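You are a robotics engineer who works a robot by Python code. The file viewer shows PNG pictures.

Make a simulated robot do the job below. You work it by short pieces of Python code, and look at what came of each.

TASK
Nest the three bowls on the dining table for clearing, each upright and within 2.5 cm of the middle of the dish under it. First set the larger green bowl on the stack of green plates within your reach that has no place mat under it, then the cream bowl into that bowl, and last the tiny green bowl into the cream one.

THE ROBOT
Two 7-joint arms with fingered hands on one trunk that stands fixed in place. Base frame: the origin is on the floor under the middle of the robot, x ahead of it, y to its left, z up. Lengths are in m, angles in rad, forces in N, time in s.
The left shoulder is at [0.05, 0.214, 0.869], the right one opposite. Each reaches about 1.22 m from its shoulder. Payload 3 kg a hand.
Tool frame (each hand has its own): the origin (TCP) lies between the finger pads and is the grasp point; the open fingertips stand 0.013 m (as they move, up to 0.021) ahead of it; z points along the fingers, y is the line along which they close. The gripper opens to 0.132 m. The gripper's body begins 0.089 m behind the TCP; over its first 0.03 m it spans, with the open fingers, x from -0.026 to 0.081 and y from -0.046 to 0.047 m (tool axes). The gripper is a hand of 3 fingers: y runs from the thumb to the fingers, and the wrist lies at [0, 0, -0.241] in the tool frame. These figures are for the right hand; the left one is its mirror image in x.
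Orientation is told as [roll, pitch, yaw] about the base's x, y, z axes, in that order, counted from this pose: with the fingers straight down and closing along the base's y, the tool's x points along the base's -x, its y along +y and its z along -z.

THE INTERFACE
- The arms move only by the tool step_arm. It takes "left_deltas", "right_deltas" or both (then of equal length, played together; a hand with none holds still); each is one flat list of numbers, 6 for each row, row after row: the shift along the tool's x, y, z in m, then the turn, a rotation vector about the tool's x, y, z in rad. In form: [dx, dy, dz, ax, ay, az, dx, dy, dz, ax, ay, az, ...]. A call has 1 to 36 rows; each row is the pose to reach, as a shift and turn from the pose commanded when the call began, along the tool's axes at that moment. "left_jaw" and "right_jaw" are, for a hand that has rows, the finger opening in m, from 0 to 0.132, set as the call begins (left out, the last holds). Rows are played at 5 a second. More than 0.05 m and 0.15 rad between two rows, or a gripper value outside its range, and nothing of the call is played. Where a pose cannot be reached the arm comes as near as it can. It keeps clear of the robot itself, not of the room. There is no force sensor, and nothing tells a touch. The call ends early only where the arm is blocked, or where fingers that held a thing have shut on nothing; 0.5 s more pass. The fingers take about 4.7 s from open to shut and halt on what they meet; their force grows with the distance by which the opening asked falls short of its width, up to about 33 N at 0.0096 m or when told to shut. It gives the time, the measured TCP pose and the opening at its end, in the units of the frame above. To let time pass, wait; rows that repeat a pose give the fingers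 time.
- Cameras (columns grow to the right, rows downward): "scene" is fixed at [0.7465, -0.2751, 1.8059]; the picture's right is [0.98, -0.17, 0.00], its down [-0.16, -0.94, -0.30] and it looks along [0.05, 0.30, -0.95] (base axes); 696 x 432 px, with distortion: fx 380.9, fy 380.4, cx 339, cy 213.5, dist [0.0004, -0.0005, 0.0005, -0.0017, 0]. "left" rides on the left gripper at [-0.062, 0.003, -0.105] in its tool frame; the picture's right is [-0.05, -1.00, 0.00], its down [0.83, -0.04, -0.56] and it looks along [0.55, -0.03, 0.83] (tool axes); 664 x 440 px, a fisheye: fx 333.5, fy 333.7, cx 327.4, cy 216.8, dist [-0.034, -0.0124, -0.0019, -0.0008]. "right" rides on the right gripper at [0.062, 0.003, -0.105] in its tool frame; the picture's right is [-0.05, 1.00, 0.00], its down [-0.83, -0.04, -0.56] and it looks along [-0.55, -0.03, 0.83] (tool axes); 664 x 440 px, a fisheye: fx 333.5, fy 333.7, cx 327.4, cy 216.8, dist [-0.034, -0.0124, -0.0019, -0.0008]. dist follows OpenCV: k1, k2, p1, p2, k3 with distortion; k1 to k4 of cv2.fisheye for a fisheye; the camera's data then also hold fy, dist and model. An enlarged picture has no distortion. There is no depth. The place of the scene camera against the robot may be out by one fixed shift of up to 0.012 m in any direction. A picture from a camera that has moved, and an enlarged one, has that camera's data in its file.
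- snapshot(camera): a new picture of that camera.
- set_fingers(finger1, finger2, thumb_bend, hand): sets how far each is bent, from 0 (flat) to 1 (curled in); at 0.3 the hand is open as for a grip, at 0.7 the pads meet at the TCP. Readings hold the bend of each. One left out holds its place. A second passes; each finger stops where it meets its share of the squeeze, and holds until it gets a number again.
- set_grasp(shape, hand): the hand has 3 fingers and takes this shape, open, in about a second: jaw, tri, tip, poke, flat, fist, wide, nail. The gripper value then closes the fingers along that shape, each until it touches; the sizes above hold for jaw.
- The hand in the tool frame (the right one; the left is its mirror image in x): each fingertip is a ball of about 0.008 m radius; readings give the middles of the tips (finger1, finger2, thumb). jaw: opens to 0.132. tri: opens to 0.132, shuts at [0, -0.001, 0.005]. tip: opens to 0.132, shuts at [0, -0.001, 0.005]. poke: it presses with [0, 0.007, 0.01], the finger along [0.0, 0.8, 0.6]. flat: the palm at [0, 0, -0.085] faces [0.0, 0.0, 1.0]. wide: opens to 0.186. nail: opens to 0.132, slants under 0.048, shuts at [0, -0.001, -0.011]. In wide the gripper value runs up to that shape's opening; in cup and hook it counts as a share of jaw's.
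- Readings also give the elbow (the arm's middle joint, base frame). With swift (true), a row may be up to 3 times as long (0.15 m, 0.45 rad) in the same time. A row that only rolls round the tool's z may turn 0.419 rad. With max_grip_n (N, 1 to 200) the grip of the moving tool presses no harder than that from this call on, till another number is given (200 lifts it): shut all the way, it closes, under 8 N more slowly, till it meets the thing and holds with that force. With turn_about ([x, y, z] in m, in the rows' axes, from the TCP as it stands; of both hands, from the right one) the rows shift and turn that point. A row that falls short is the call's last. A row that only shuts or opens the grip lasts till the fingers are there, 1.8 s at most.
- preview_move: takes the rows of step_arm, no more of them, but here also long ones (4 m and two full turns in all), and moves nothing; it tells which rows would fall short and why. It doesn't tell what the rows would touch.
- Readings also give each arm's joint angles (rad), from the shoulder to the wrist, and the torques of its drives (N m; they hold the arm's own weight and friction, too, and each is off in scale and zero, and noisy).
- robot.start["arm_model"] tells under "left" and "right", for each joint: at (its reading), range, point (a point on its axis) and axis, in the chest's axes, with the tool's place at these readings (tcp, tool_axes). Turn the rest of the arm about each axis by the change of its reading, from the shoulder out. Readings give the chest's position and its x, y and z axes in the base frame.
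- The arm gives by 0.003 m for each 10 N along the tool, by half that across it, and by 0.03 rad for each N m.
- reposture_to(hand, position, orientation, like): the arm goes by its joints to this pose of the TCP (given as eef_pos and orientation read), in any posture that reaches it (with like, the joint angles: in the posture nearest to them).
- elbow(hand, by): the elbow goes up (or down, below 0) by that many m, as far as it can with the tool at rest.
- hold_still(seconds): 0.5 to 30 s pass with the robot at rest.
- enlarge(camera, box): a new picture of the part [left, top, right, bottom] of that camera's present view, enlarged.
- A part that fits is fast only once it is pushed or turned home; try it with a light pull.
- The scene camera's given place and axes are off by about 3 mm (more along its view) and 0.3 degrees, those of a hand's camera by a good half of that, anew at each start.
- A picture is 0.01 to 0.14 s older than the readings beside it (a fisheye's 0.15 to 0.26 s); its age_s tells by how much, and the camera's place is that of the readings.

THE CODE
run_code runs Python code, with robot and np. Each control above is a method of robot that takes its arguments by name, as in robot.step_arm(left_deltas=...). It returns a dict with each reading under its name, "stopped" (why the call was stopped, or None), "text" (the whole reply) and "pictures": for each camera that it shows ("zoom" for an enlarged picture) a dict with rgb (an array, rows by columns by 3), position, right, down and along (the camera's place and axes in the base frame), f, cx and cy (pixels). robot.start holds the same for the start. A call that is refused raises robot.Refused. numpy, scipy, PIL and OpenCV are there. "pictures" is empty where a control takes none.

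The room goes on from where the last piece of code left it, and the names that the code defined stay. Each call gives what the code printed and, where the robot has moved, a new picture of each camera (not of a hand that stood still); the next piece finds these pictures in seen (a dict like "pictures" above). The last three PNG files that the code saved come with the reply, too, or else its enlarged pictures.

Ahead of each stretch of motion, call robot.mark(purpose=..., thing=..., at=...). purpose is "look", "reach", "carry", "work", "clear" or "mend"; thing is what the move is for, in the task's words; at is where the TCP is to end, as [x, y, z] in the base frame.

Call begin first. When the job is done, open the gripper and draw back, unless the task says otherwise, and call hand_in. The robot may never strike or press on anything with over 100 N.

Request:
begin()

```text
The code runs in /workdir/runs/start0.
time: 0.0
left_eef_pos: [0.6079, 0.1647, 1.0796]
left_orientation: [-0.001, 0.0, -0.06]
left_opening: 0.1319
left_shape: jaw
left_bend: [0.3, 0.3, 0.3]
left_fingertips: [[-0.0118, 0.0744, 0.0051], [0.0119, 0.0739, 0.0048], [0.0006, -0.0755, 0.0037]]
left_joint angles: [-0.082, 0.147, -0.003, 0.284, 0.005, 0.522, 1.597]
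left_joint torques: [0.67, -16.25, 0.08, -4.74, -0.07, -0.01, 0.09]
left_elbow: [0.3632, 0.188, 1.4217]
right_eef_pos: [0.5375, -0.3291, 1.071]
right_orientation: [0.0, 0.0, -0.059]
right_opening: 0.132
right_shape: jaw
right_bend: [0.3, 0.3, 0.3]
right_fingertips: [[0.0123, 0.0743, 0.0052], [-0.012, 0.0737, 0.0051], [-0.0003, -0.0753, 0.0028]]
right_joint angles: [0.0, 0.084, 0.185, 0.351, -0.36, 0.492, -1.573]
right_joint torques: [-1.6, -15.48, -3.09, -4.82, -0.01, 0.07, 0.02]
right_elbow: [0.2997, -0.3138, 1.4368]
chest position: [0.0002, 0.0003, 0.9545]
chest axes: [[1.0, 0.0, 0.0], [0.0, 1.0, 0.0], [0.0, 0.0, 1.0]]
at 0 s; pictures: scene, right, left
```

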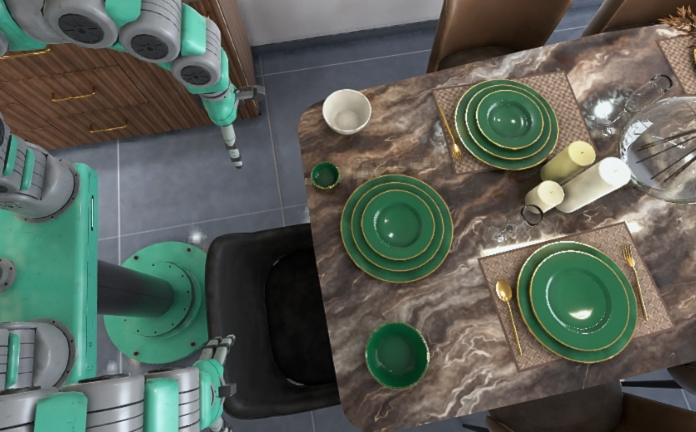

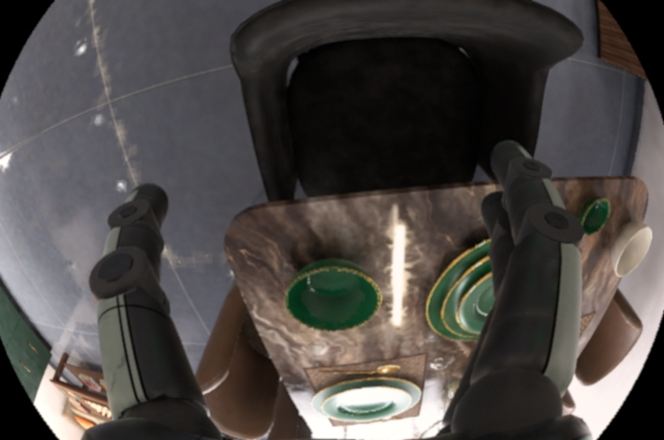

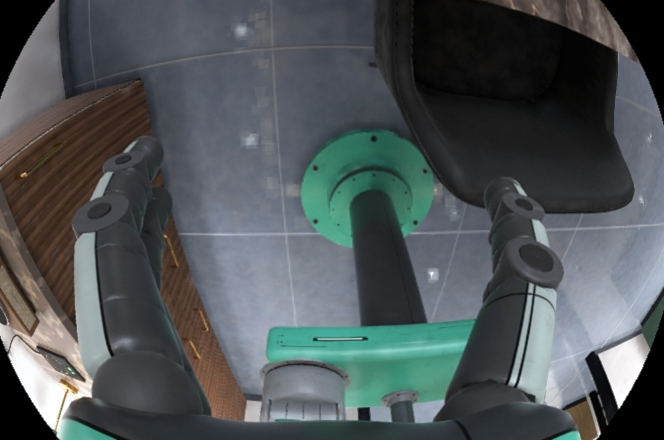

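```python
import json
from PIL import Image
s=robot.start
print(s.keys())
for k,v in s['pictures'].items():
    print(k,{a:b for a,b in v.items() if a!='rgb'})
print(s['arm_model'])
Z={}
for n,b in dict(cream=[295,75,395,205],plates=[330,160,470,295],green=[345,310,450,400]).items():
    r=robot.enlarge(camera='scene',box=b)
    p=r['pictures']['zoom'];Z[n]=p
    print(n,p['rgb'].shape,{a:b for a,b in p.items() if a!='rgb'})
    Image.fromarray(p['rgb']).save(n+'.png')
```

```text
dict_keys(['stopped', 'text', 'time', 'left_eef_pos', 'left_orientation', 'left_opening', 'left_shape', 'left_bend', 'left_fingertips', 'left_joint angles', 'left_joint torques', 'left_elbow', 'right_eef_pos', 'right_orientation', 'right_opening', 'right_shape', 'right_bend', 'right_fingertips', 'right_joint angles', 'right_joint torques', 'right_elbow', 'chest position', 'chest axes', 'pictures', 'arm_model'])
scene {'position': array([ 0.7465, -0.2751,  1.8059]), 'right': array([ 0.985 , -0.1728,  0.    ]), 'down': array([-0.1648, -0.9396, -0.2999]), 'along': array([ 0.0518,  0.2954, -0.954 ]), 'f': 380.9, 'cx': 339.0, 'cy': 213.5, 'fy': 380.4, 'dist': array([ 0.0004, -0.0005,  0.0005, -0.0017,  0.    ]), 'model': 'radial', 'age_s': 0.03}
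right {'position': array([ 0.4744, -0.3232,  1.1756]), 'right': array([0.1094, 0.994 , 0.0011]), 'down': array([ 0.8266, -0.0916,  0.5553]), 'along': array([ 0.5521, -0.0598, -0.8317]), 'f': 333.5, 'cx': 327.4, 'cy': 216.8, 'fy': 333.7, 'dist': array([-0.034 , -0.0124, -0.0019, -0.0008]), 'model': 'fisheye', 'age_s': 0.24}
left {'position': array([0.6707, 0.1626, 1.1853]), 'right': array([-0.0076, -1.    ,  0.0013]), 'down': array([-0.8318,  0.007 ,  0.555 ]), 'along': array([-0.555 ,  0.0031, -0.8318]), 'f': 333.5, 'cx': 327.4, 'cy': 216.8, 'fy': 333.7, 'dist': array([-0.034 , -0.0124, -0.0019, -0.0008]), 'model': 'fisheye', 'age_s': 0.217}
{'left': {'at': [-0.0829, 0.14591, -0.00332, 0.28466, 0.00593, 0.52168, 1.5975], 'range': [[-2.46091, 2.46091], [-0.41888, 0.64577], [-0.62832, 0.62832], [-0.29671, 0.64577], [-2.86234, 2.86234], [-0.68068, 0.68068], [-3.00197, 3.00197]], 'point': [[0.05, 0.2137, -0.085], [0.0827, 0.211, 0.1475], [0.1466, 0.2055, 0.2848], [0.3648, 0.1856, 0.4716], [0.4403, 0.1792, 0.4712], [0.6083, 0.1647, 0.367], [0.6083, 0.1647, 0.307]], 'axis': [[0.0, 0.0, 1.0], [0.2484, 2.9897, 0.0], [-1.8054, 0.15, 0.8474], [0.3422, 3.9853, 0.0236], [-0.9963, 0.0855, 0.0056], [0.2566, 2.989, 0.0], [0.0001, 0.0, 1.0]], 'slides': [False, False, False, False, False, False, False], 'tcp': [0.6083, 0.1647, 0.1256], 'tool_axes': [[-0.9983, 0.0589, 0.0001], [0.0589, 0.9983, 0.0], [-0.0001, 0.0, -1.0]]}, 'right': {'at': [0.0, 0.08308, 0.18466, 0.35081, -0.35884, 0.49271, -1.57237], 'range': [[-2.46091, 2.46091], [-0.41888, 0.64577], [-0.62832, 0.62832], [-0.29671, 0.64577], [-2.86234, 2.86234], [-0.68068, 0.68068], [-3.00197, 3.00197]], 'point': [[0.05, -0.2138, -0.085], [0.0688, -0.2138, 0.1502], [0.1059, -0.2277, 0.2958], [0.298, -0.3152, 0.4801], [0.3733, -0.3197, 0.4731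], [0.5372, -0.3297, 0.3584], [0.5372, -0.3296, 0.2984]], 'axis': [[0.0, 0.0, -1.0], [0.0, 3.0, 0.0], [1.9382, 0.0, -0.4934], [0.3563, 3.7302, 1.3996], [0.9939, -0.0603, -0.0923], [0.1817, 2.9945, 0.0004], [0.0001, 0.0001, -1.0]], 'slides': [False, False, False, False, False, False, False], 'tcp': [0.5372, -0.3296, 0.1171], 'tool_axes': [[-0.9983, 0.059, -0.0001], [0.059, 0.9983, 0.0001], [0.0001, 0.0001, -1.0]]}}
cream (434, 696, 3) {'position': array([ 0.7465, -0.2751,  1.8059]), 'right': array([ 0.985 , -0.1728,  0.    ]), 'down': array([-0.1648, -0.9396, -0.2999]), 'along': array([ 0.0518,  0.2954, -0.954 ]), 'f': 1268.9, 'cx': 327.7, 'cy': 462.4, 'age_s': 0.03}
plates (434, 696, 3) {'position': array([ 0.7465, -0.2751,  1.8059]), 'right': array([ 0.985 , -0.1728,  0.    ]), 'down': array([-0.1648, -0.9396, -0.2999]), 'along': array([ 0.0518,  0.2954, -0.954 ]), 'f': 1222.1, 'cx': 151.7, 'cy': 172.1, 'age_s': 0.03}
green (434, 696, 3) {'position': array([ 0.7465, -0.2751,  1.8059]), 'right': array([ 0.985 , -0.1728,  0.    ]), 'down': array([-0.1648, -0.9396, -0.2999]), 'along': array([ 0.0518,  0.2954, -0.954 ]), 'f': 1834.3, 'cx': 65.5, 'cy': -465.1, 'age_s': 0.03}
at 0 s; pictures: cream.png, plates.png, green.png
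```

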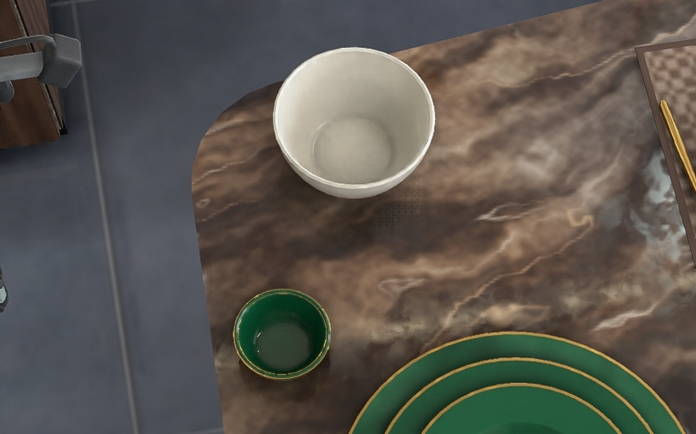

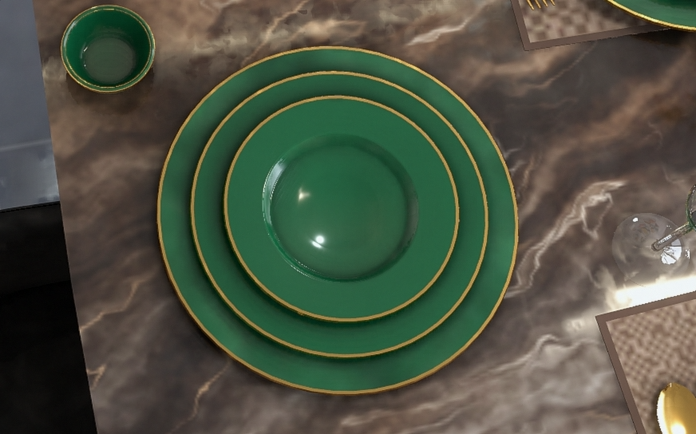

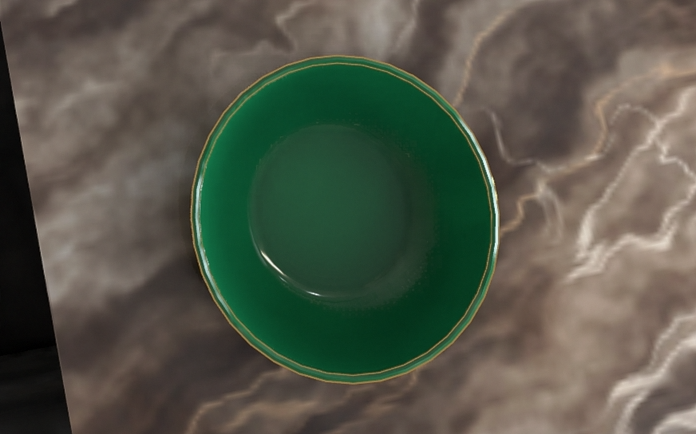

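```python
ZR={}
for n,b in dict(cream=[570,185,660,290],plates=[410,225,520,350],green=[275,245,395,345]).items():
    r=robot.enlarge(camera='right',box=b)
    p=r['pictures']['zoom'];ZR[n]=p
    print(n,p['rgb'].shape,{a:b for a,b in p.items() if a!='rgb'})
    Image.fromarray(p['rgb']).save('r'+n+'.png')
```

```text
cream (664, 664, 3) {'position': array([ 0.4744, -0.3232,  1.1756]), 'right': array([0.1094, 0.994 , 0.0011]), 'down': array([ 0.8266, -0.0916,  0.5553]), 'along': array([ 0.5521, -0.0598, -0.8317]), 'f': 702.4, 'cx': -648.8, 'cy': 247.6, 'age_s': 0.24}
plates (664, 664, 3) {'position': array([ 0.4744, -0.3232,  1.1756]), 'right': array([0.1094, 0.994 , 0.0011]), 'down': array([ 0.8266, -0.0916,  0.5553]), 'along': array([ 0.5521, -0.0598, -0.8317]), 'f': 1410.1, 'cx': -352.3, 'cy': -35.4, 'age_s': 0.24}
green (664, 664, 3) {'position': array([ 0.4744, -0.3232,  1.1756]), 'right': array([0.1094, 0.994 , 0.0011]), 'down': array([ 0.8266, -0.0916,  0.5553]), 'along': array([ 0.5521, -0.0598, -0.8317]), 'f': 1720.2, 'cx': 288.8, 'cy': -97.0, 'age_s': 0.24}
at 0 s; pictures: rcream.png, rplates.png, rgreen.png
```

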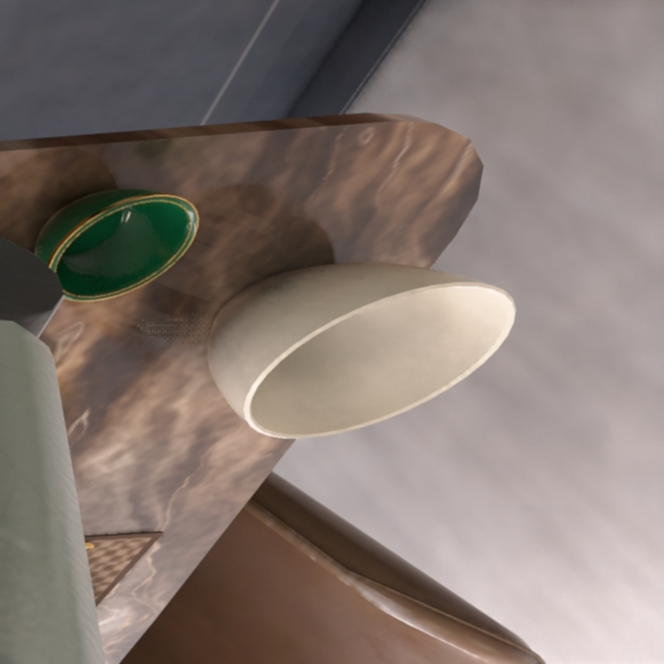

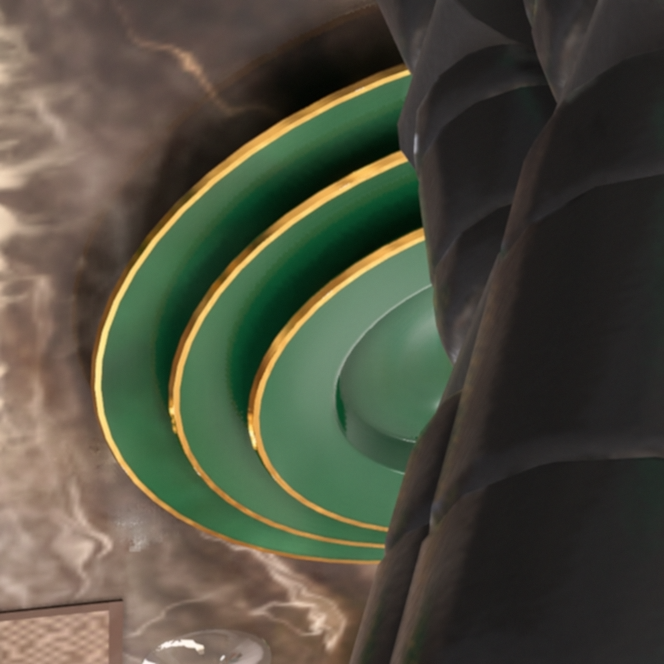

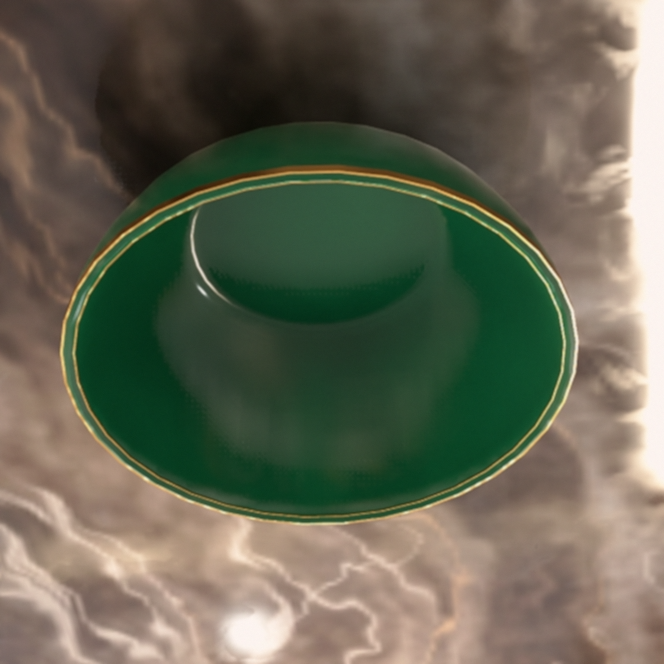

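```python
import cv2
from scipy.optimize import least_squares
from scipy.spatial.transform import Rotation as Rot, Slerp
def ray(p,uv):
    uv=np.atleast_2d(np.array(uv,float))
    fy=p.get('fy',p['f'])
    K=np.array([[p['f'],0,p['cx']],[0,fy,p['cy']],[0,0,1]])
    if p.get('model')=='fisheye':
        n=cv2.fisheye.undistortPoints(uv.reshape(-1,1,2),K,np.array(p['dist'])).reshape(-1,2)
    elif p.get('model')=='radial':
        n=cv2.undistortPoints(uv.reshape(-1,1,2),K,np.array(p['dist'])).reshape(-1,2)
    else:
        n=np.c_[(uv[:,0]-p['cx'])/p['f'],(uv[:,1]-p['cy'])/fy]
    d=n[:,:1]*p['right']+n[:,1:]*p['down']+p['along']
    return d/np.linalg.norm(d,axis=1,keepdims=True)
def proj(p,X):
    X=np.atleast_2d(X)-p['position']
    c=np.c_[X@p['right'],X@p['down'],X@p['along']]
    fy=p.get('fy',p['f'])
    if p.get('model')=='fisheye':
        r=np.hypot(c[:,0],c[:,1]);th=np.arctan2(r,c[:,2]);k=p['dist']
        td=th*(1+k[0]*th**2+k[1]*th**4+k[2]*th**6+k[3]*th**8)
        n=c[:,:2]*(td/np.maximum(r,1e-9))[:,None]
    else:
        n=c[:,:2]/c[:,2:]
    return np.c_[n[:,0]*p['f']+p['cx'],n[:,1]*fy+p['cy']]
def onz(p,uv,z):
    d=ray(p,uv);t=(z-p['position'][2])/d[:,2]
    return p['position']+d*t[:,None]
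def circ(c,n=720):
    a=np.linspace(0,2*np.pi,n,endpoint=False)
    return np.c_[c[0]+c[3]*np.cos(a),c[1]+c[3]*np.sin(a),np.full(n,c[2])]
def fit(obs,x0):
    def res(c):
        o=[]
        for p,uv in obs:
            P=onz(p,uv,c[2]);o.append(np.hypot(P[:,0]-c[0],P[:,1]-c[1])-c[3])
        return np.concatenate(o)
    r=least_squares(res,x0);return r.x,np.sqrt(np.mean(r.fun**2))
def tri(obs):
    A=np.zeros((3,3));b=np.zeros(3)
    for p,uv in obs:
        d=ray(p,uv)[0];M=np.eye(3)-np.outer(d,d);A+=M;b+=M@p['position']
    X=np.linalg.solve(A,b)
    return X,[np.linalg.norm(np.cross(X-p['position'],ray(p,uv)[0])) for p,uv in obs]
O={}
O['green']=[(Z['green'],[(191,215),(340,55),(499,220),(350,384),(235,101),(453,104),(456,334),(236,333)]),
 (ZR['green'],[(61,350),(320,169),(578,345),(320,524),(150,213),(500,213),(150,479),(500,474)])]
O['cream']=[(Z['cream'],[(273,117),(354,47),(436,118),(354,188),(297,68),(411,67),(297,168),(411,168)]),
 (ZR['cream'],[(244,412),(285,438),(516,308),(470,283),(350,313),(400,412),(280,356),(480,363)])]
O['tiny']=[(Z['cream'],[(233,334),(282,289),(331,334),(282,379)]),
 (ZR['cream'],[(199,217),(160,194),(90,301),(50,266),(100,213),(160,274)])]
O['p3']=[(Z['plates'],[(224,208),(340,96),(459,210),(342,321)]),
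 (ZR['plates'],[(252,420),(424,234),(300,313),(300,499),(386,529)])]
O['p2']=[(Z['plates'],[(191,212),(335,71),(487,214),(340,357)]),
 (ZR['plates'],[(175,410),(402,158),(250,250),(250,516),(382,546)])]
O['p1']=[(Z['plates'],[(158,215),(335,46),(518,220),(338,394)]),
 (ZR['plates'],[(97,390),(406,71),(200,188),(200,529),(380,561)])]
C={}
for k,o in O.items():
    C[k],e=fit(o,[0.9,0,0.8,0.07]);print(k,C[k].round(4),round(e,4))
def over(p,cs,name,sc=1):
    im=np.ascontiguousarray(p['rgb'].copy())
    if sc!=1: im=cv2.resize(im,None,fx=sc,fy=sc,interpolation=cv2.INTER_CUBIC)
    for c in cs:
        for u in proj(p,circ(c,90)):
            if np.all(np.abs(u)<5000): cv2.circle(im,tuple(int(x) for x in np.round((u+.5)*sc-.5)),1,(255,0,0),-1)
    if name: Image.fromarray(im).save(name)
    return im
Image.fromarray(np.hstack([over(ZR[k],C.values(),None) for k in ZR])).save('a.png')
Image.fromarray(np.hstack([over(Z[k],C.values(),None) for k in Z])).save('b.png')
```

```text
green [0.6075 0.145  1.249  0.5094] 0.0232
cream [0.8827 0.3419 0.8196 0.0721] 0.0031
tiny [ 0.5648 -0.1735  1.2269  0.2509] 0.0112
p3 [ 0.9569 -0.0251  0.801   0.1022] 0.003
p2 [ 0.9561 -0.0251  0.7902  0.1299] 0.0031
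p1 [ 0.9567 -0.0248  0.7786  0.1586] 0.0028
at 0 s; pictures: a.png
```

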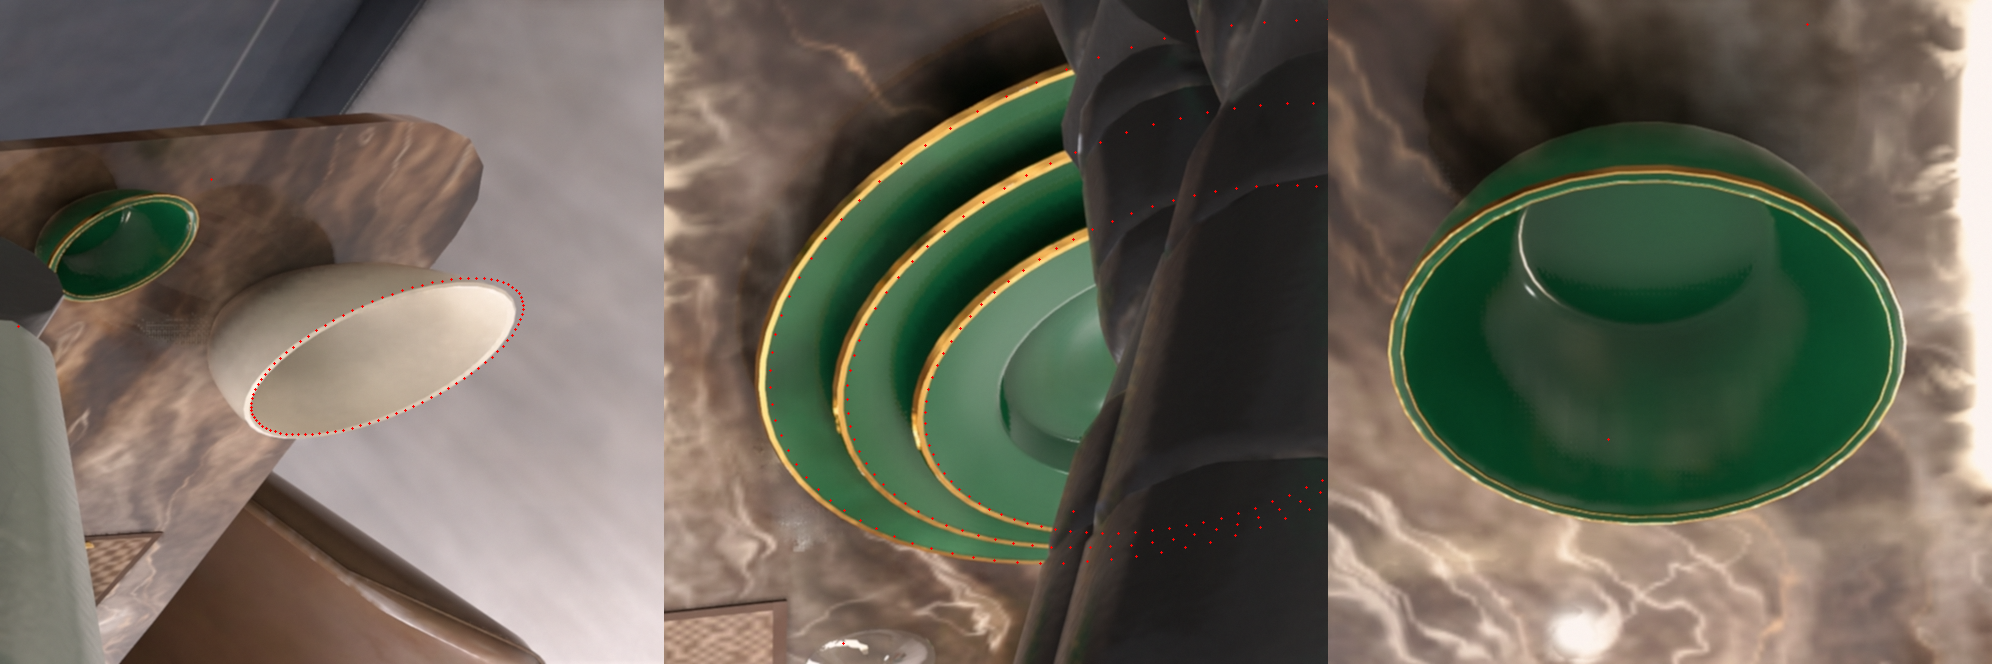

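```python
x0=dict(green=[.9,-.37,.81,.08],cream=[.88,.34,.82,.07],tiny=[.79,.16,.78,.04],p3=C['p3'],p2=C['p2'],p1=C['p1'])
for k,o in O.items():
    C[k],e=fit(o,x0[k]);print(k,C[k].round(4),round(e,4))
def shifted(p,d):
    q=dict(p);q['position']=p['position']+d;return q
ks=list(O)
def res(x):
    d=x[:3];o=[d/0.008*0.001]
    for i,k in enumerate(ks):
        c=x[3+4*i:7+4*i]
        for j,(p,uv) in enumerate(O[k]):
            P=onz(shifted(p,d) if j==0 else p,uv,c[2]);o.append(np.hypot(P[:,0]-c[0],P[:,1]-c[1])-c[3])
    return np.concatenate(o)
r=least_squares(res,np.r_[0,0,0,np.concatenate([C[k] for k in ks])])
print(r.x[:3],np.sqrt(np.mean(r.fun**2)))
for i,k in enumerate(ks):print(k,r.x[3+4*i:7+4*i].round(4))
R0=np.diag([-1.,1,-1])
def Rof(o): return Rot.from_euler('xyz',o).as_matrix()@R0
def ori(R): return Rot.from_matrix(R@R0.T).as_euler('xyz')
ims=[]
for h,b in (('left',[190,100,290,180]),('right',[170,320,280,432])):
    p=robot.enlarge(camera='scene',box=b)['pictures']['zoom'];Z[h]=p
    T=np.array(s[h+'_eef_pos'])+np.array(s[h+'_fingertips'])@Rof(s[h+'_orientation']).T
    im=p['rgb'].copy()
    for u in proj(p,T): cv2.circle(im,tuple(int(x) for x in np.round(u)),2,(255,0,0),-1);cv2.circle(im,tuple(int(x) for x in np.round(u)),int(0.008*p['f']/((T[0]-p['position'])@p['along'])),(255,0,0),1)
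    print(proj(p,T))
    Image.fromarray(im).save(h+'.png')
```

```text
green [ 0.8764 -0.3527  0.8204  0.0779] 0.0032
cream [0.8827 0.3419 0.8196 0.0721] 0.0031
tiny [0.7862 0.1584 0.7903 0.0424] 0.0027
p3 [ 0.9569 -0.0251  0.801   0.1022] 0.003
p2 [ 0.9561 -0.0251  0.7902  0.1299] 0.0031
p1 [ 0.9567 -0.0248  0.7786  0.1586] 0.0028
[ 0.00226814 -0.00915349 -0.00285499] 0.0005934081017459136
green [ 0.8787 -0.3574  0.8184  0.078 ]
cream [0.8807 0.3307 0.8243 0.0713]
tiny [0.7845 0.1493 0.7955 0.042 ]
p3 [ 0.9571 -0.0314  0.8017  0.0997]
p2 [ 0.9566 -0.0315  0.7907  0.1275]
p1 [ 0.9575 -0.0312  0.7789  0.1562]
[[371.09819725  21.1609753 ]
 [312.7284308   27.51180328]
 [353.27941653 356.94056747]]
[[330.72051372  88.90389616]
 [382.02436829  84.05908463]
 [365.09964008 439.45072325]]
at 0 s; pictures: left.png, right.png
```

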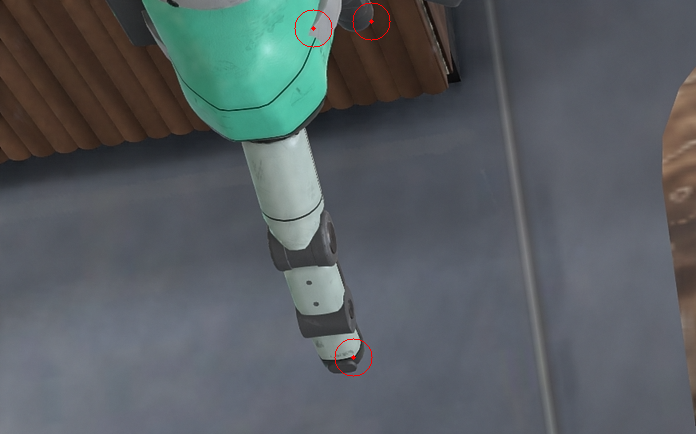

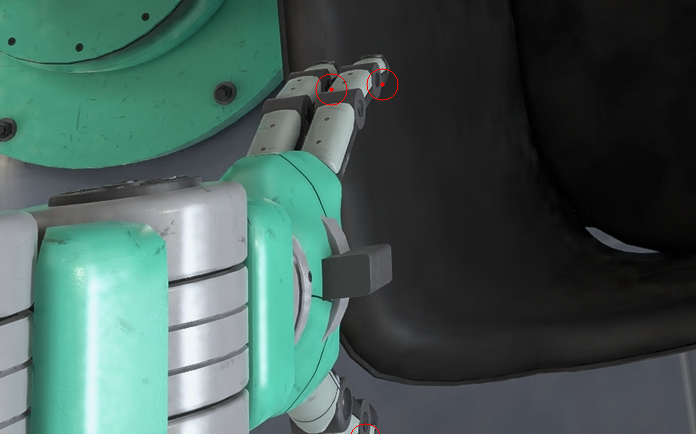

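```python
dS=r.x[:3].copy()
for i,k in enumerate(ks):C[k]=r.x[3+4*i:7+4*i].copy()
S=lambda p:shifted(p,dS)
print('mat',tri([(S(Z['plates']),(597,317)),(ZR['plates'],(123,600))]))
print('mat2',tri([(S(Z['cream']),(636,47)),(ZR['cream'],(162,533))]))
pr=s['pictures']['right'];Rr=Rof(s['right_orientation']);Pr=np.array(s['right_eef_pos'])
def toolplane(p,R,P,uv,x):
    o=R.T@(p['position']-P);d=ray(p,uv)@R
    return o+d*((x-o[0])/d[:,0])[:,None]
print(toolplane(pr,Rr,Pr,[(118,267),(126,211)],0.012))
print(toolplane(pr,Rr,Pr,[(150,200),(140,420)],0.0))
print(toolplane(pr,Rr,Pr,[(558,220),(535,167)],0.024))
print(proj(pr,Pr+np.array(s['right_fingertips'])@Rr.T))
for n,b in dict(cream2=[315,82,380,142],tiny2=[300,155,352,197]).items():
    p=robot.enlarge(camera='scene',box=b)['pictures']['zoom'];Z[n]=p
    Image.fromarray(over(S(p),[],None,2)).save(n+'.png')
im=cv2.resize(pr['rgb'],None,fx=2,fy=2,interpolation=cv2.INTER_CUBIC)
Image.fromarray((255*(im/255.)**0.6).astype(np.uint8)).save('c.png')
```

```text
mat (array([ 1.16069142, -0.15649255,  0.76082768]), [np.float64(0.0002948665374343412), np.float64(0.00029486653743422437)])
mat2 (array([1.1694467 , 0.397963  , 0.76100216]), [np.float64(0.0009717352903490447), np.float64(0.000971735290348613)])
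[[ 0.012      -0.05825554 -0.04811334]
 [ 0.012      -0.0723108  -0.01836187]]
[[ 0.         -0.08021424  0.00996795]
 [ 0.         -0.04170795 -0.0857986 ]]
[[ 0.024       0.05548625 -0.05123894]
 [ 0.024       0.06590631 -0.02236088]]
[[511.63088162 163.2013964 ]
 [499.19894087 213.60199452]
 [152.51834284 208.61032484]]
at 0 s; pictures: cream2.png, tiny2.png, c.png
```

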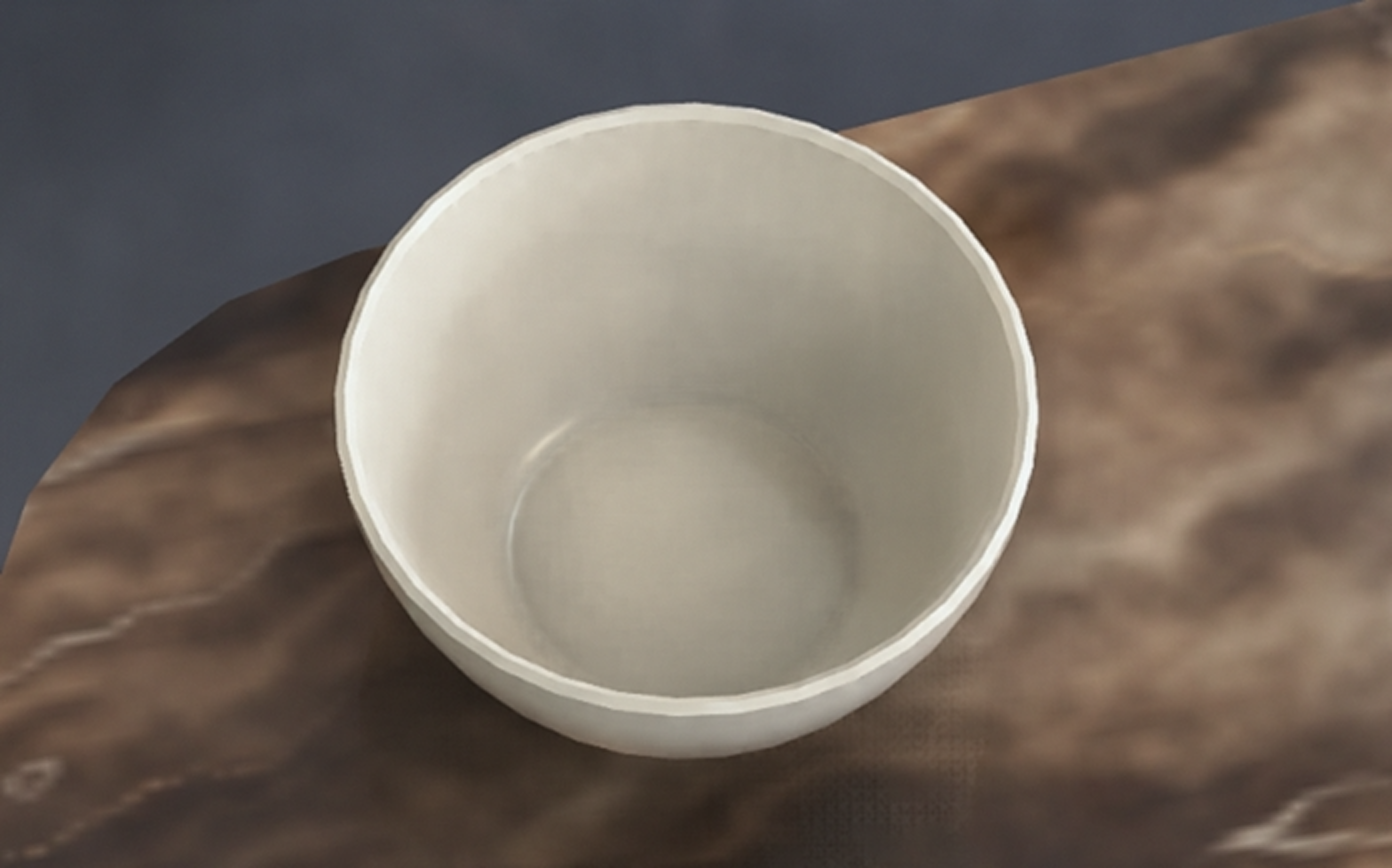

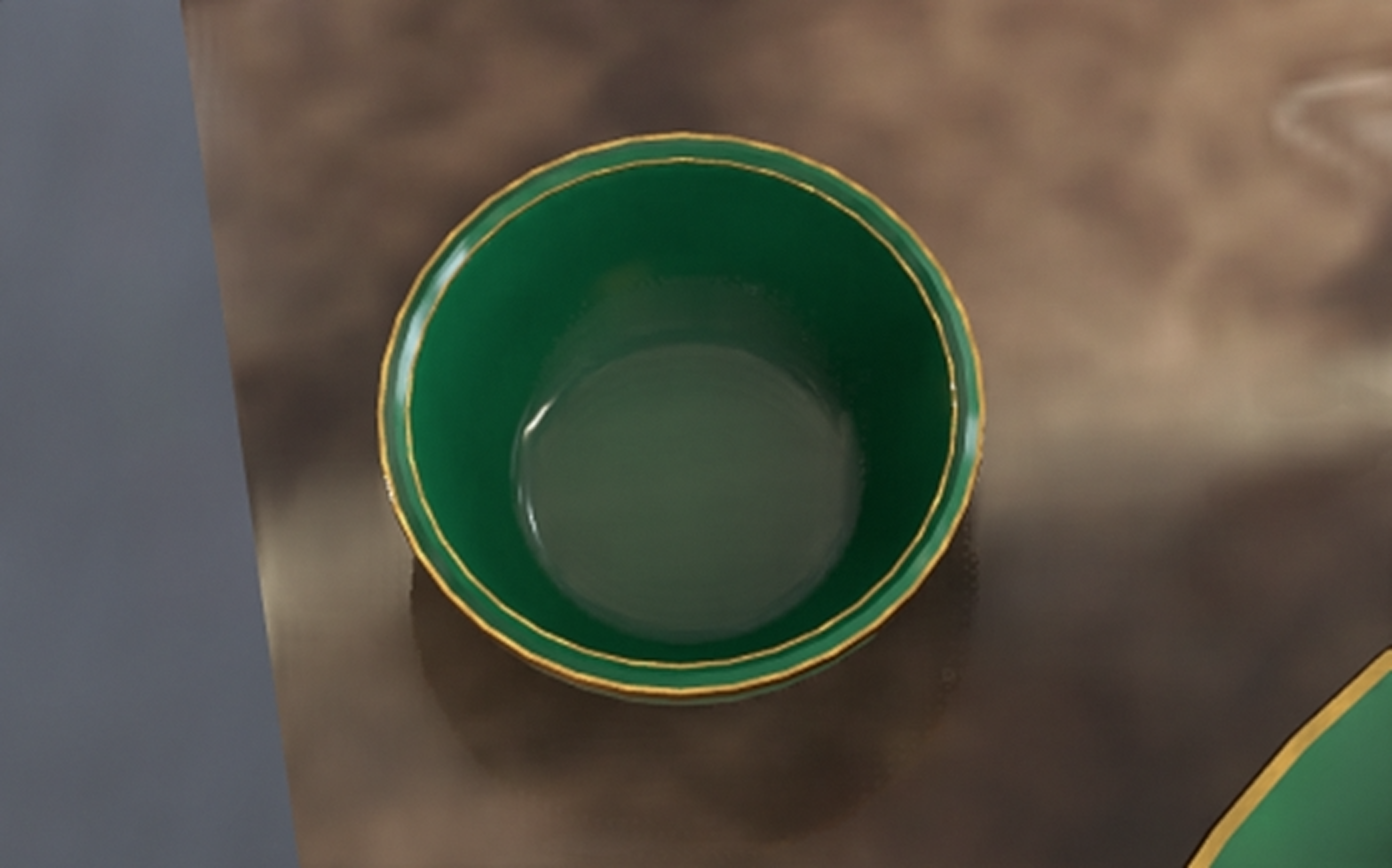

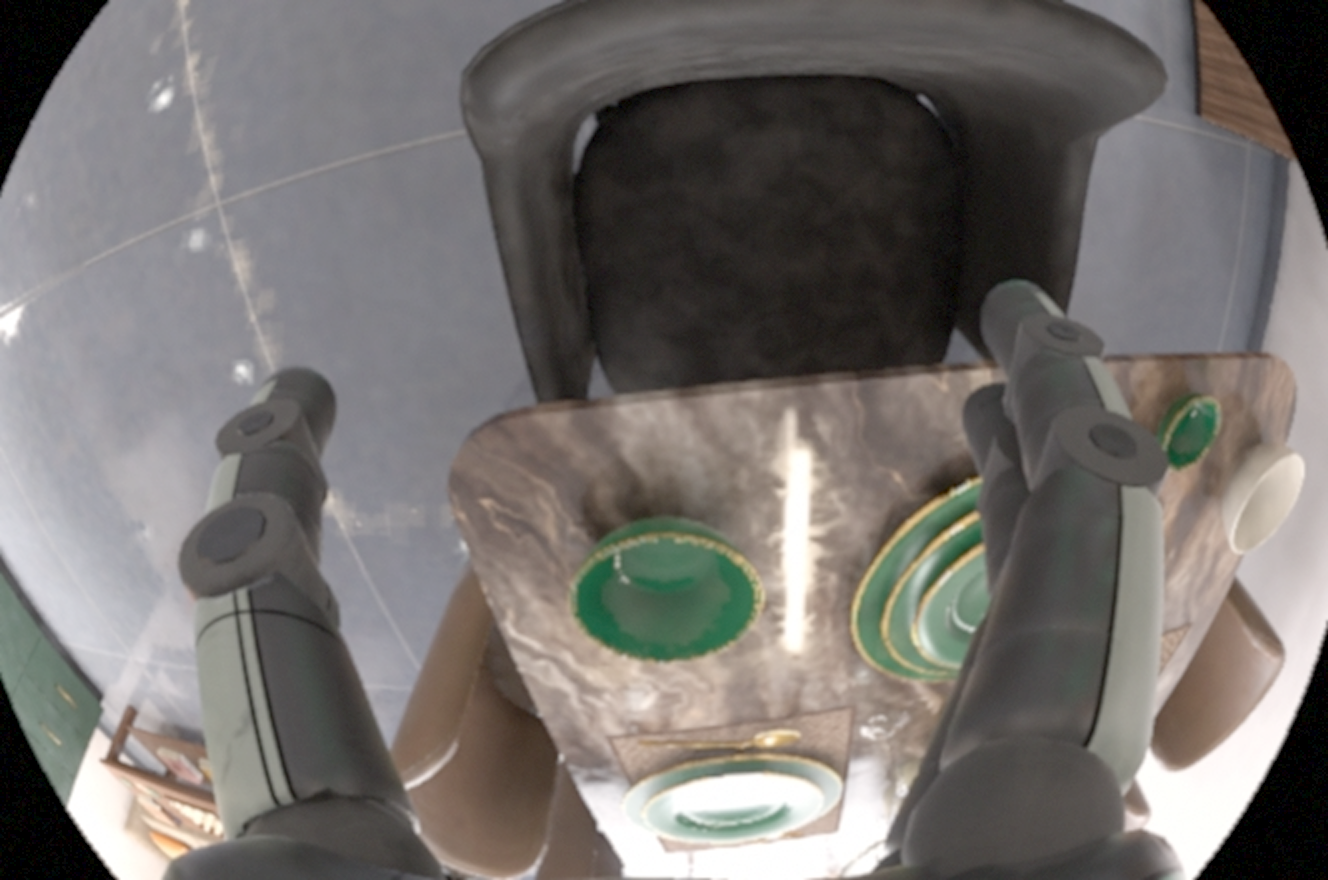

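```python
h=lambda L:[((u+.5)/2-.5,(v+.5)/2-.5) for u,v in L]
def fitc(obs,c,x0):
    def res(x):
        o=[]
        for p,uv in obs:
            P=onz(p,uv,x[0]);o.append(np.hypot(P[:,0]-c[0],P[:,1]-c[1])-x[1])
        return np.concatenate(o)
    r=least_squares(res,x0);return r.x.round(4),round(np.sqrt(np.mean(r.fun**2)),4)
def fitz(p,uv,z):
    P=onz(p,uv,z);r=least_squares(lambda c:np.hypot(P[:,0]-c[0],P[:,1]-c[1])-c[2],[*P.mean(0)[:2],.05]);return np.array([r.x[0],r.x[1],z,r.x[2]])
cc=fitz(S(Z['cream2']),h([(336,410),(688,102),(1038,410),(690,715)]),.8243);print(cc)
print('cream inner rim',fitz(S(Z['cream2']),h([(349,410),(688,120),(1024,410),(690,698)]),.8243))
print('cream floor',fitc([(S(Z['cream2']),h([(510,550),(683,395),(858,550),(560,665),(810,665)]))],cc,[.77,.04]))
ct=fitz(S(Z['tiny2']),h([(378,412),(684,132),(986,412),(682,695)]),.7955);print(ct)
print('tiny inner rim',fitz(S(Z['tiny2']),h([(408,412),(684,158),(955,412),(682,665)]),.7955))
print('tiny floor',fitc([(S(Z['tiny2']),h([(522,490),(690,342),(858,490),(690,643)]))],ct,[.77,.03]))
print('green floor',fit([(S(Z['green']),[(250,212),(328,124),(410,212),(328,298),(272,268)]),(ZR['green'],[(192,235),(215,285),(320,324),(420,290),(447,235)])],[.88,-.357,.77,.04]))
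print('plate well top',fit([(S(Z['plates']),[(263,207),(340,133),(418,207),(340,282)]),(ZR['plates'],[(336,400),(370,328),(430,286),(360,452),(402,473)])],[.957,-.03,.8,.06]))
print('plate well floor',fitc([(ZR['plates'],[(345,395),(370,428),(412,440)])],C['p3'],[.79,.06]),fitz(S(Z['plates']),[(271,207),(340,143),(409,207),(340,276)],.79))
try:
    import matplotlib;matplotlib.use('Agg');import matplotlib.pyplot as plt;print('mpl')
except Exception as e: print(e)
def envelope(items,name):
    ims=[]
    for c,obs in items:
        im=np.full((600,600,3),255,np.uint8);k=6000
        for g in range(0,11):
            cv2.line(im,(g*60,0),(g*60,600),(220,220,220));cv2.line(im,(0,g*60),(600,g*60),(220,220,220))
        for j,(p,uv) in enumerate(obs):
            for u in uv:
                zs=np.linspace(c[2]+.01,c[2]-.09,60)
                P=np.array([onz(p,[u],z)[0] for z in zs]);rr=np.hypot(P[:,0]-c[0],P[:,1]-c[1])
                cv2.polylines(im,[np.c_[rr*k,(c[2]+.01-zs)*k].astype(np.int32)],False,[(255,0,0),(0,0,255),(0,150,0)][j],1,cv2.LINE_AA)
        cv2.circle(im,(int(c[3]*k),60),4,(0,0,0),-1);ims.append(im)
    Image.fromarray(np.hstack(ims)).save(name)
envelope([(C['green'],[(ZR['green'],[(320,121),(260,128),(200,151),(150,186),(110,230),(400,132),(460,160),(500,192),(530,230)])]),
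 (C['cream'],[(ZR['cream'],[(208,350),(215,320),(240,293),(290,271),(350,264),(420,267),(215,380),(230,405)]),(S(Z['cream2']),h([(686,758),(580,742),(480,688),(410,605),(790,742),(900,675),(970,590)]))]),
 (C['tiny'],[(ZR['cream'],[(35,250),(45,222),(75,200),(115,190)]),(S(Z['tiny2']),h([(690,706),(800,682)]))])],'a.png')
```

```text
[0.88033629 0.33078754 0.8243     0.07163382]
cream inner rim [0.88018197 0.33052714 0.8243     0.06820541]
cream floor (array([0.7676, 0.0378]), np.float64(0.0006))
[0.78501366 0.14901921 0.7955     0.04217242]
tiny inner rim [0.78498148 0.14923554 0.7955     0.03796337]
tiny floor (array([0.7664, 0.0235]), np.float64(0.0004))
green floor (array([ 0.8785587 , -0.35717333,  0.76466442,  0.04275379]), np.float64(0.0005911283871142158))
plate well top (array([ 0.95689267, -0.03128355,  0.79857734,  0.06647635]), np.float64(0.0005288994978970723))
plate well floor (array([0.7869, 0.0591]), np.float64(0.0007)) [ 0.95784602 -0.03083544  0.79        0.05946841]
No module named 'matplotlib'
at 0 s; pictures: a.png
```

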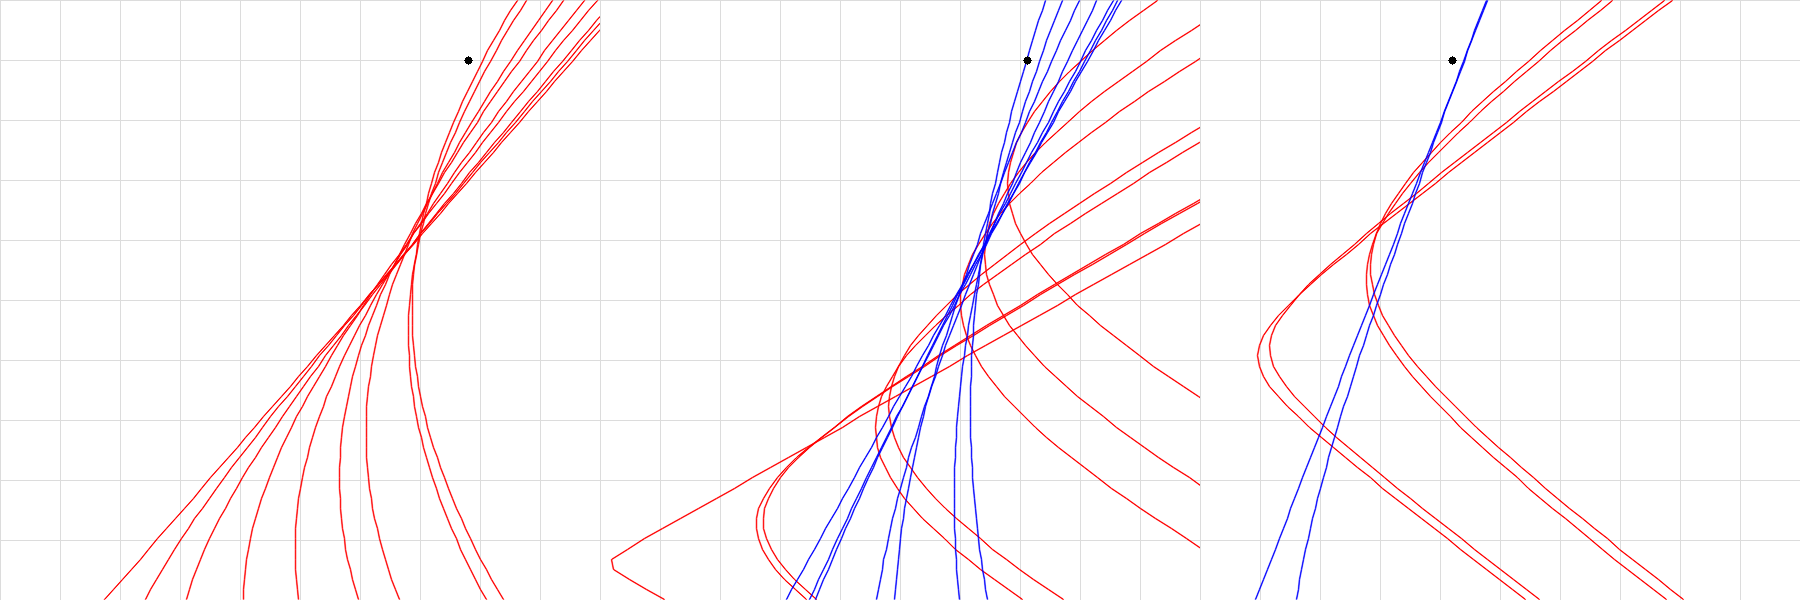

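```python
from scipy.interpolate import BSpline
am=s['arm_model'];ch=np.array(s['chest position'])
CMD={h_:(np.array(s[h_+'_eef_pos']),Rof(s[h_+'_orientation'])) for h_ in('left','right')}
def rows(hand,poses):
    P0,Rc=CMD[hand]
    return [float(x) for P,R in poses for x in np.r_[Rc.T@(P-P0),Rot.from_matrix(Rc.T@R).as_rotvec()]]
def path(hand,pts,R1=None,n=None,v=0.04,rot=(0,1),start=None):
    P0,Rc=start or CMD[hand]
    if R1 is None:R1=Rc
    cp=np.array([P0]+list(pts));k=min(2,len(cp)-1)
    t=np.r_[[0]*k,np.linspace(0,1,len(cp)-k+1),[1]*k]
    Q=BSpline(t,cp,k)(np.linspace(0,1,500));L=np.r_[0,np.cumsum(np.linalg.norm(np.diff(Q,axis=0),axis=1))]
    rv=Rot.from_matrix(R1@Rc.T).as_rotvec()
    if n is None:n=int(max(3,np.ceil(1.5*L[-1]/v),np.ceil(1.5*np.linalg.norm(rv)/0.13/(rot[1]-rot[0]))))
    out=[]
    for i in range(1,n+1):
        u=i/n;e=3*u*u-2*u**3
        P=np.array([np.interp(e*L[-1],L,Q[:,j]) for j in range(3)])
        f=np.clip((e-rot[0])/(rot[1]-rot[0]),0,1)
        out.append((P,Rot.from_rotvec(rv*f).as_matrix()@Rc))
    return out
def go(hand,poses,jaw=None,**kw):
    global last
    a={hand+'_deltas':rows(hand,poses)}
    if jaw is not None:a[hand+'_jaw']=jaw
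    last=r=robot.step_arm(**a,**kw)
    CMD[hand]=poses[-1]
    P=np.array(r[hand+'_eef_pos']);R=Rof(r[hand+'_orientation'])
    print('t',r['time'],'stopped',r['stopped'],'pos',P,'err',(P-poses[-1][0]).round(4),'rot err',Rot.from_matrix(R@poses[-1][1].T).as_rotvec().round(3),'open',r[hand+'_opening'])
    print(' tips',r[hand+'_fingertips'],'q',r[hand+'_joint angles'],'tau',r[hand+'_joint torques'])
    return r
def prev(hand,poses):
    print(robot.preview_move(**{hand+'_deltas':rows(hand,poses)})['text'])
up=np.array([0,0,1.]);rad=np.radians
def rimgrip(c,az,rmid,depth,tilt,thumb_out):
    u=np.array([np.cos(az),np.sin(az),0])
    z=-(np.cos(tilt)*up+np.sin(tilt)*u);n=np.cos(tilt)*u-np.sin(tilt)*up
    y=-n if thumb_out else n
    R=np.c_[np.cross(y,z),y,z]
    return c[:3]+rmid*u-depth*up-0.005*z,R,u
Pg,Rg,ug=rimgrip(C['green'],rad(-90),0.0705,0.019,rad(28),True)
print(Pg,ori(Rg))
Pp=Pg+np.r_[C['p3'][:2]-C['green'][:2],0.029]
prev('right',[(Pg+[0,-.02,.06],Rg),(Pg,Rg),(Pg+[0,0,.09],Rg),(Pp+[0,0,.05],Rg),(Pp,Rg)])
Pc,Rc_,uc=rimgrip(C['cream'],rad(90),0.0675,0.011,rad(20),False)
Pp2=Pc+np.r_[C['p3'][:2]-C['cream'][:2],0.036]
print(Pc,ori(Rc_))
prev('left',[(Pc+[0,.01,.06],Rc_),(Pc,Rc_),(Pc+[0,0,.12],Rc_),(Pp2+[0,0,.09],Rc_),(Pp2,Rc_)])
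```

```text
[ 0.87865757 -0.43029475  0.80380666] [4.88692191e-01 0.00000000e+00 5.55111512e-17]
right hand would fall short: row 1, 2, 3, 4, 5 (row 1: joint 6 at its end (1 is at the shoulder); short by 0.126 m and 0.14 rad; no clear posture reaches the last pose from here; it does with the tool turned by [0.367, -0.332, -0.175] rad about the base axes)
right fingertips at the last pose, as now bent (base frame): [[0.945, -0.037, 0.863], [0.969, -0.037, 0.863], [0.957, -0.169, 0.794]]
[0.88074871 0.39989452 0.81802982] [-3.49065850e-01  0.00000000e+00 -5.55111512e-17]
left hand would fall short: row 1, 2, 3, 4, 5 (row 1: joint 6 at its end (1 is at the shoulder); short by 0.119 m and 0.087 rad; no clear posture reaches the last pose from here; it does with the tool turned by [0.0, -0.489, 0.175] rad about the base axes)
left fingertips at the last pose, as now bent (base frame): [[0.97, 0.106, 0.824], [0.946, 0.106, 0.824], [0.958, -0.033, 0.875]]
at 0 s; pictures: scene
```

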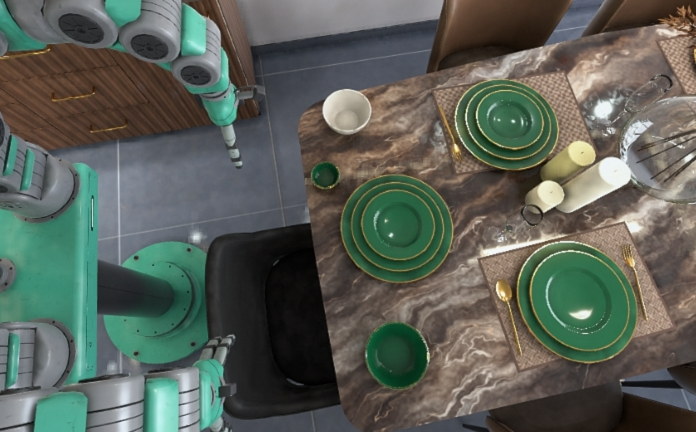

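```python
def ok(hand,poses):
    t=robot.preview_move(**{hand+'_deltas':rows(hand,poses)})['text'].split('\n')[0]
    return t
pl=C['p3']
for az in (180,195,165):
  for to in (True,False):
    Pg,Rg,ug=rimgrip(C['green'],rad(az),0.0705,0.019,rad(28),to)
    Pp=Pg+np.r_[pl[:2]-C['green'][:2],0.029]
    print('green',az,to,ok('right',[(Pg+[-.02,0,.06],Rg),(Pg,Rg),(Pg+[0,0,.09],Rg),(Pp+[0,0,.05],Rg),(Pp,Rg)]))
for az in (180,165):
  for to in (True,False):
    Pc,Rc_,uc=rimgrip(C['cream'],rad(az),0.0675,0.011,rad(20),to)
    Pp2=Pc+np.r_[pl[:2]-C['cream'][:2],0.036]
    print('cream',az,to,ok('left',[(Pc+[-.01,0,.06],Rc_),(Pc,Rc_),(Pc+[0,0,.12],Rc_),(Pp2+[0,0,.09],Rc_),(Pp2,Rc_)]))
```

```text
green 180 True every row is in reach
green 180 False right hand would fall short: row 1, 2, 3, 4 (row 1: joint 7 at its end (1 is at the shoulder); short by 0.017 m and 0.087 rad; another posture of the arm reaches the last pose)
green 195 True every row is in reach
green 195 False right hand would fall short: row 1, 2, 3, 4, 5 (row 1: joint 7 at its end (1 is at the shoulder); short by 0.067 m and 0.401 rad; another posture of the arm reaches the last pose)
green 165 True every row is in reach
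green 165 False every row is in reach
cream 180 True every row is in reach
cream 180 False left hand would fall short: row 4, 5 (row 4: joint 7 at its end (1 is at the shoulder); short by 0.149 m and 0.0 rad; another posture of the arm reaches the last pose)
cream 165 True every row is in reach
cream 165 False left hand would fall short: row 4 (row 4: joint 7 at its end (1 is at the shoulder); short by 0.009 m and 0.0 rad; another posture of the arm reaches the last pose)
at 0 s; pictures: scene
```

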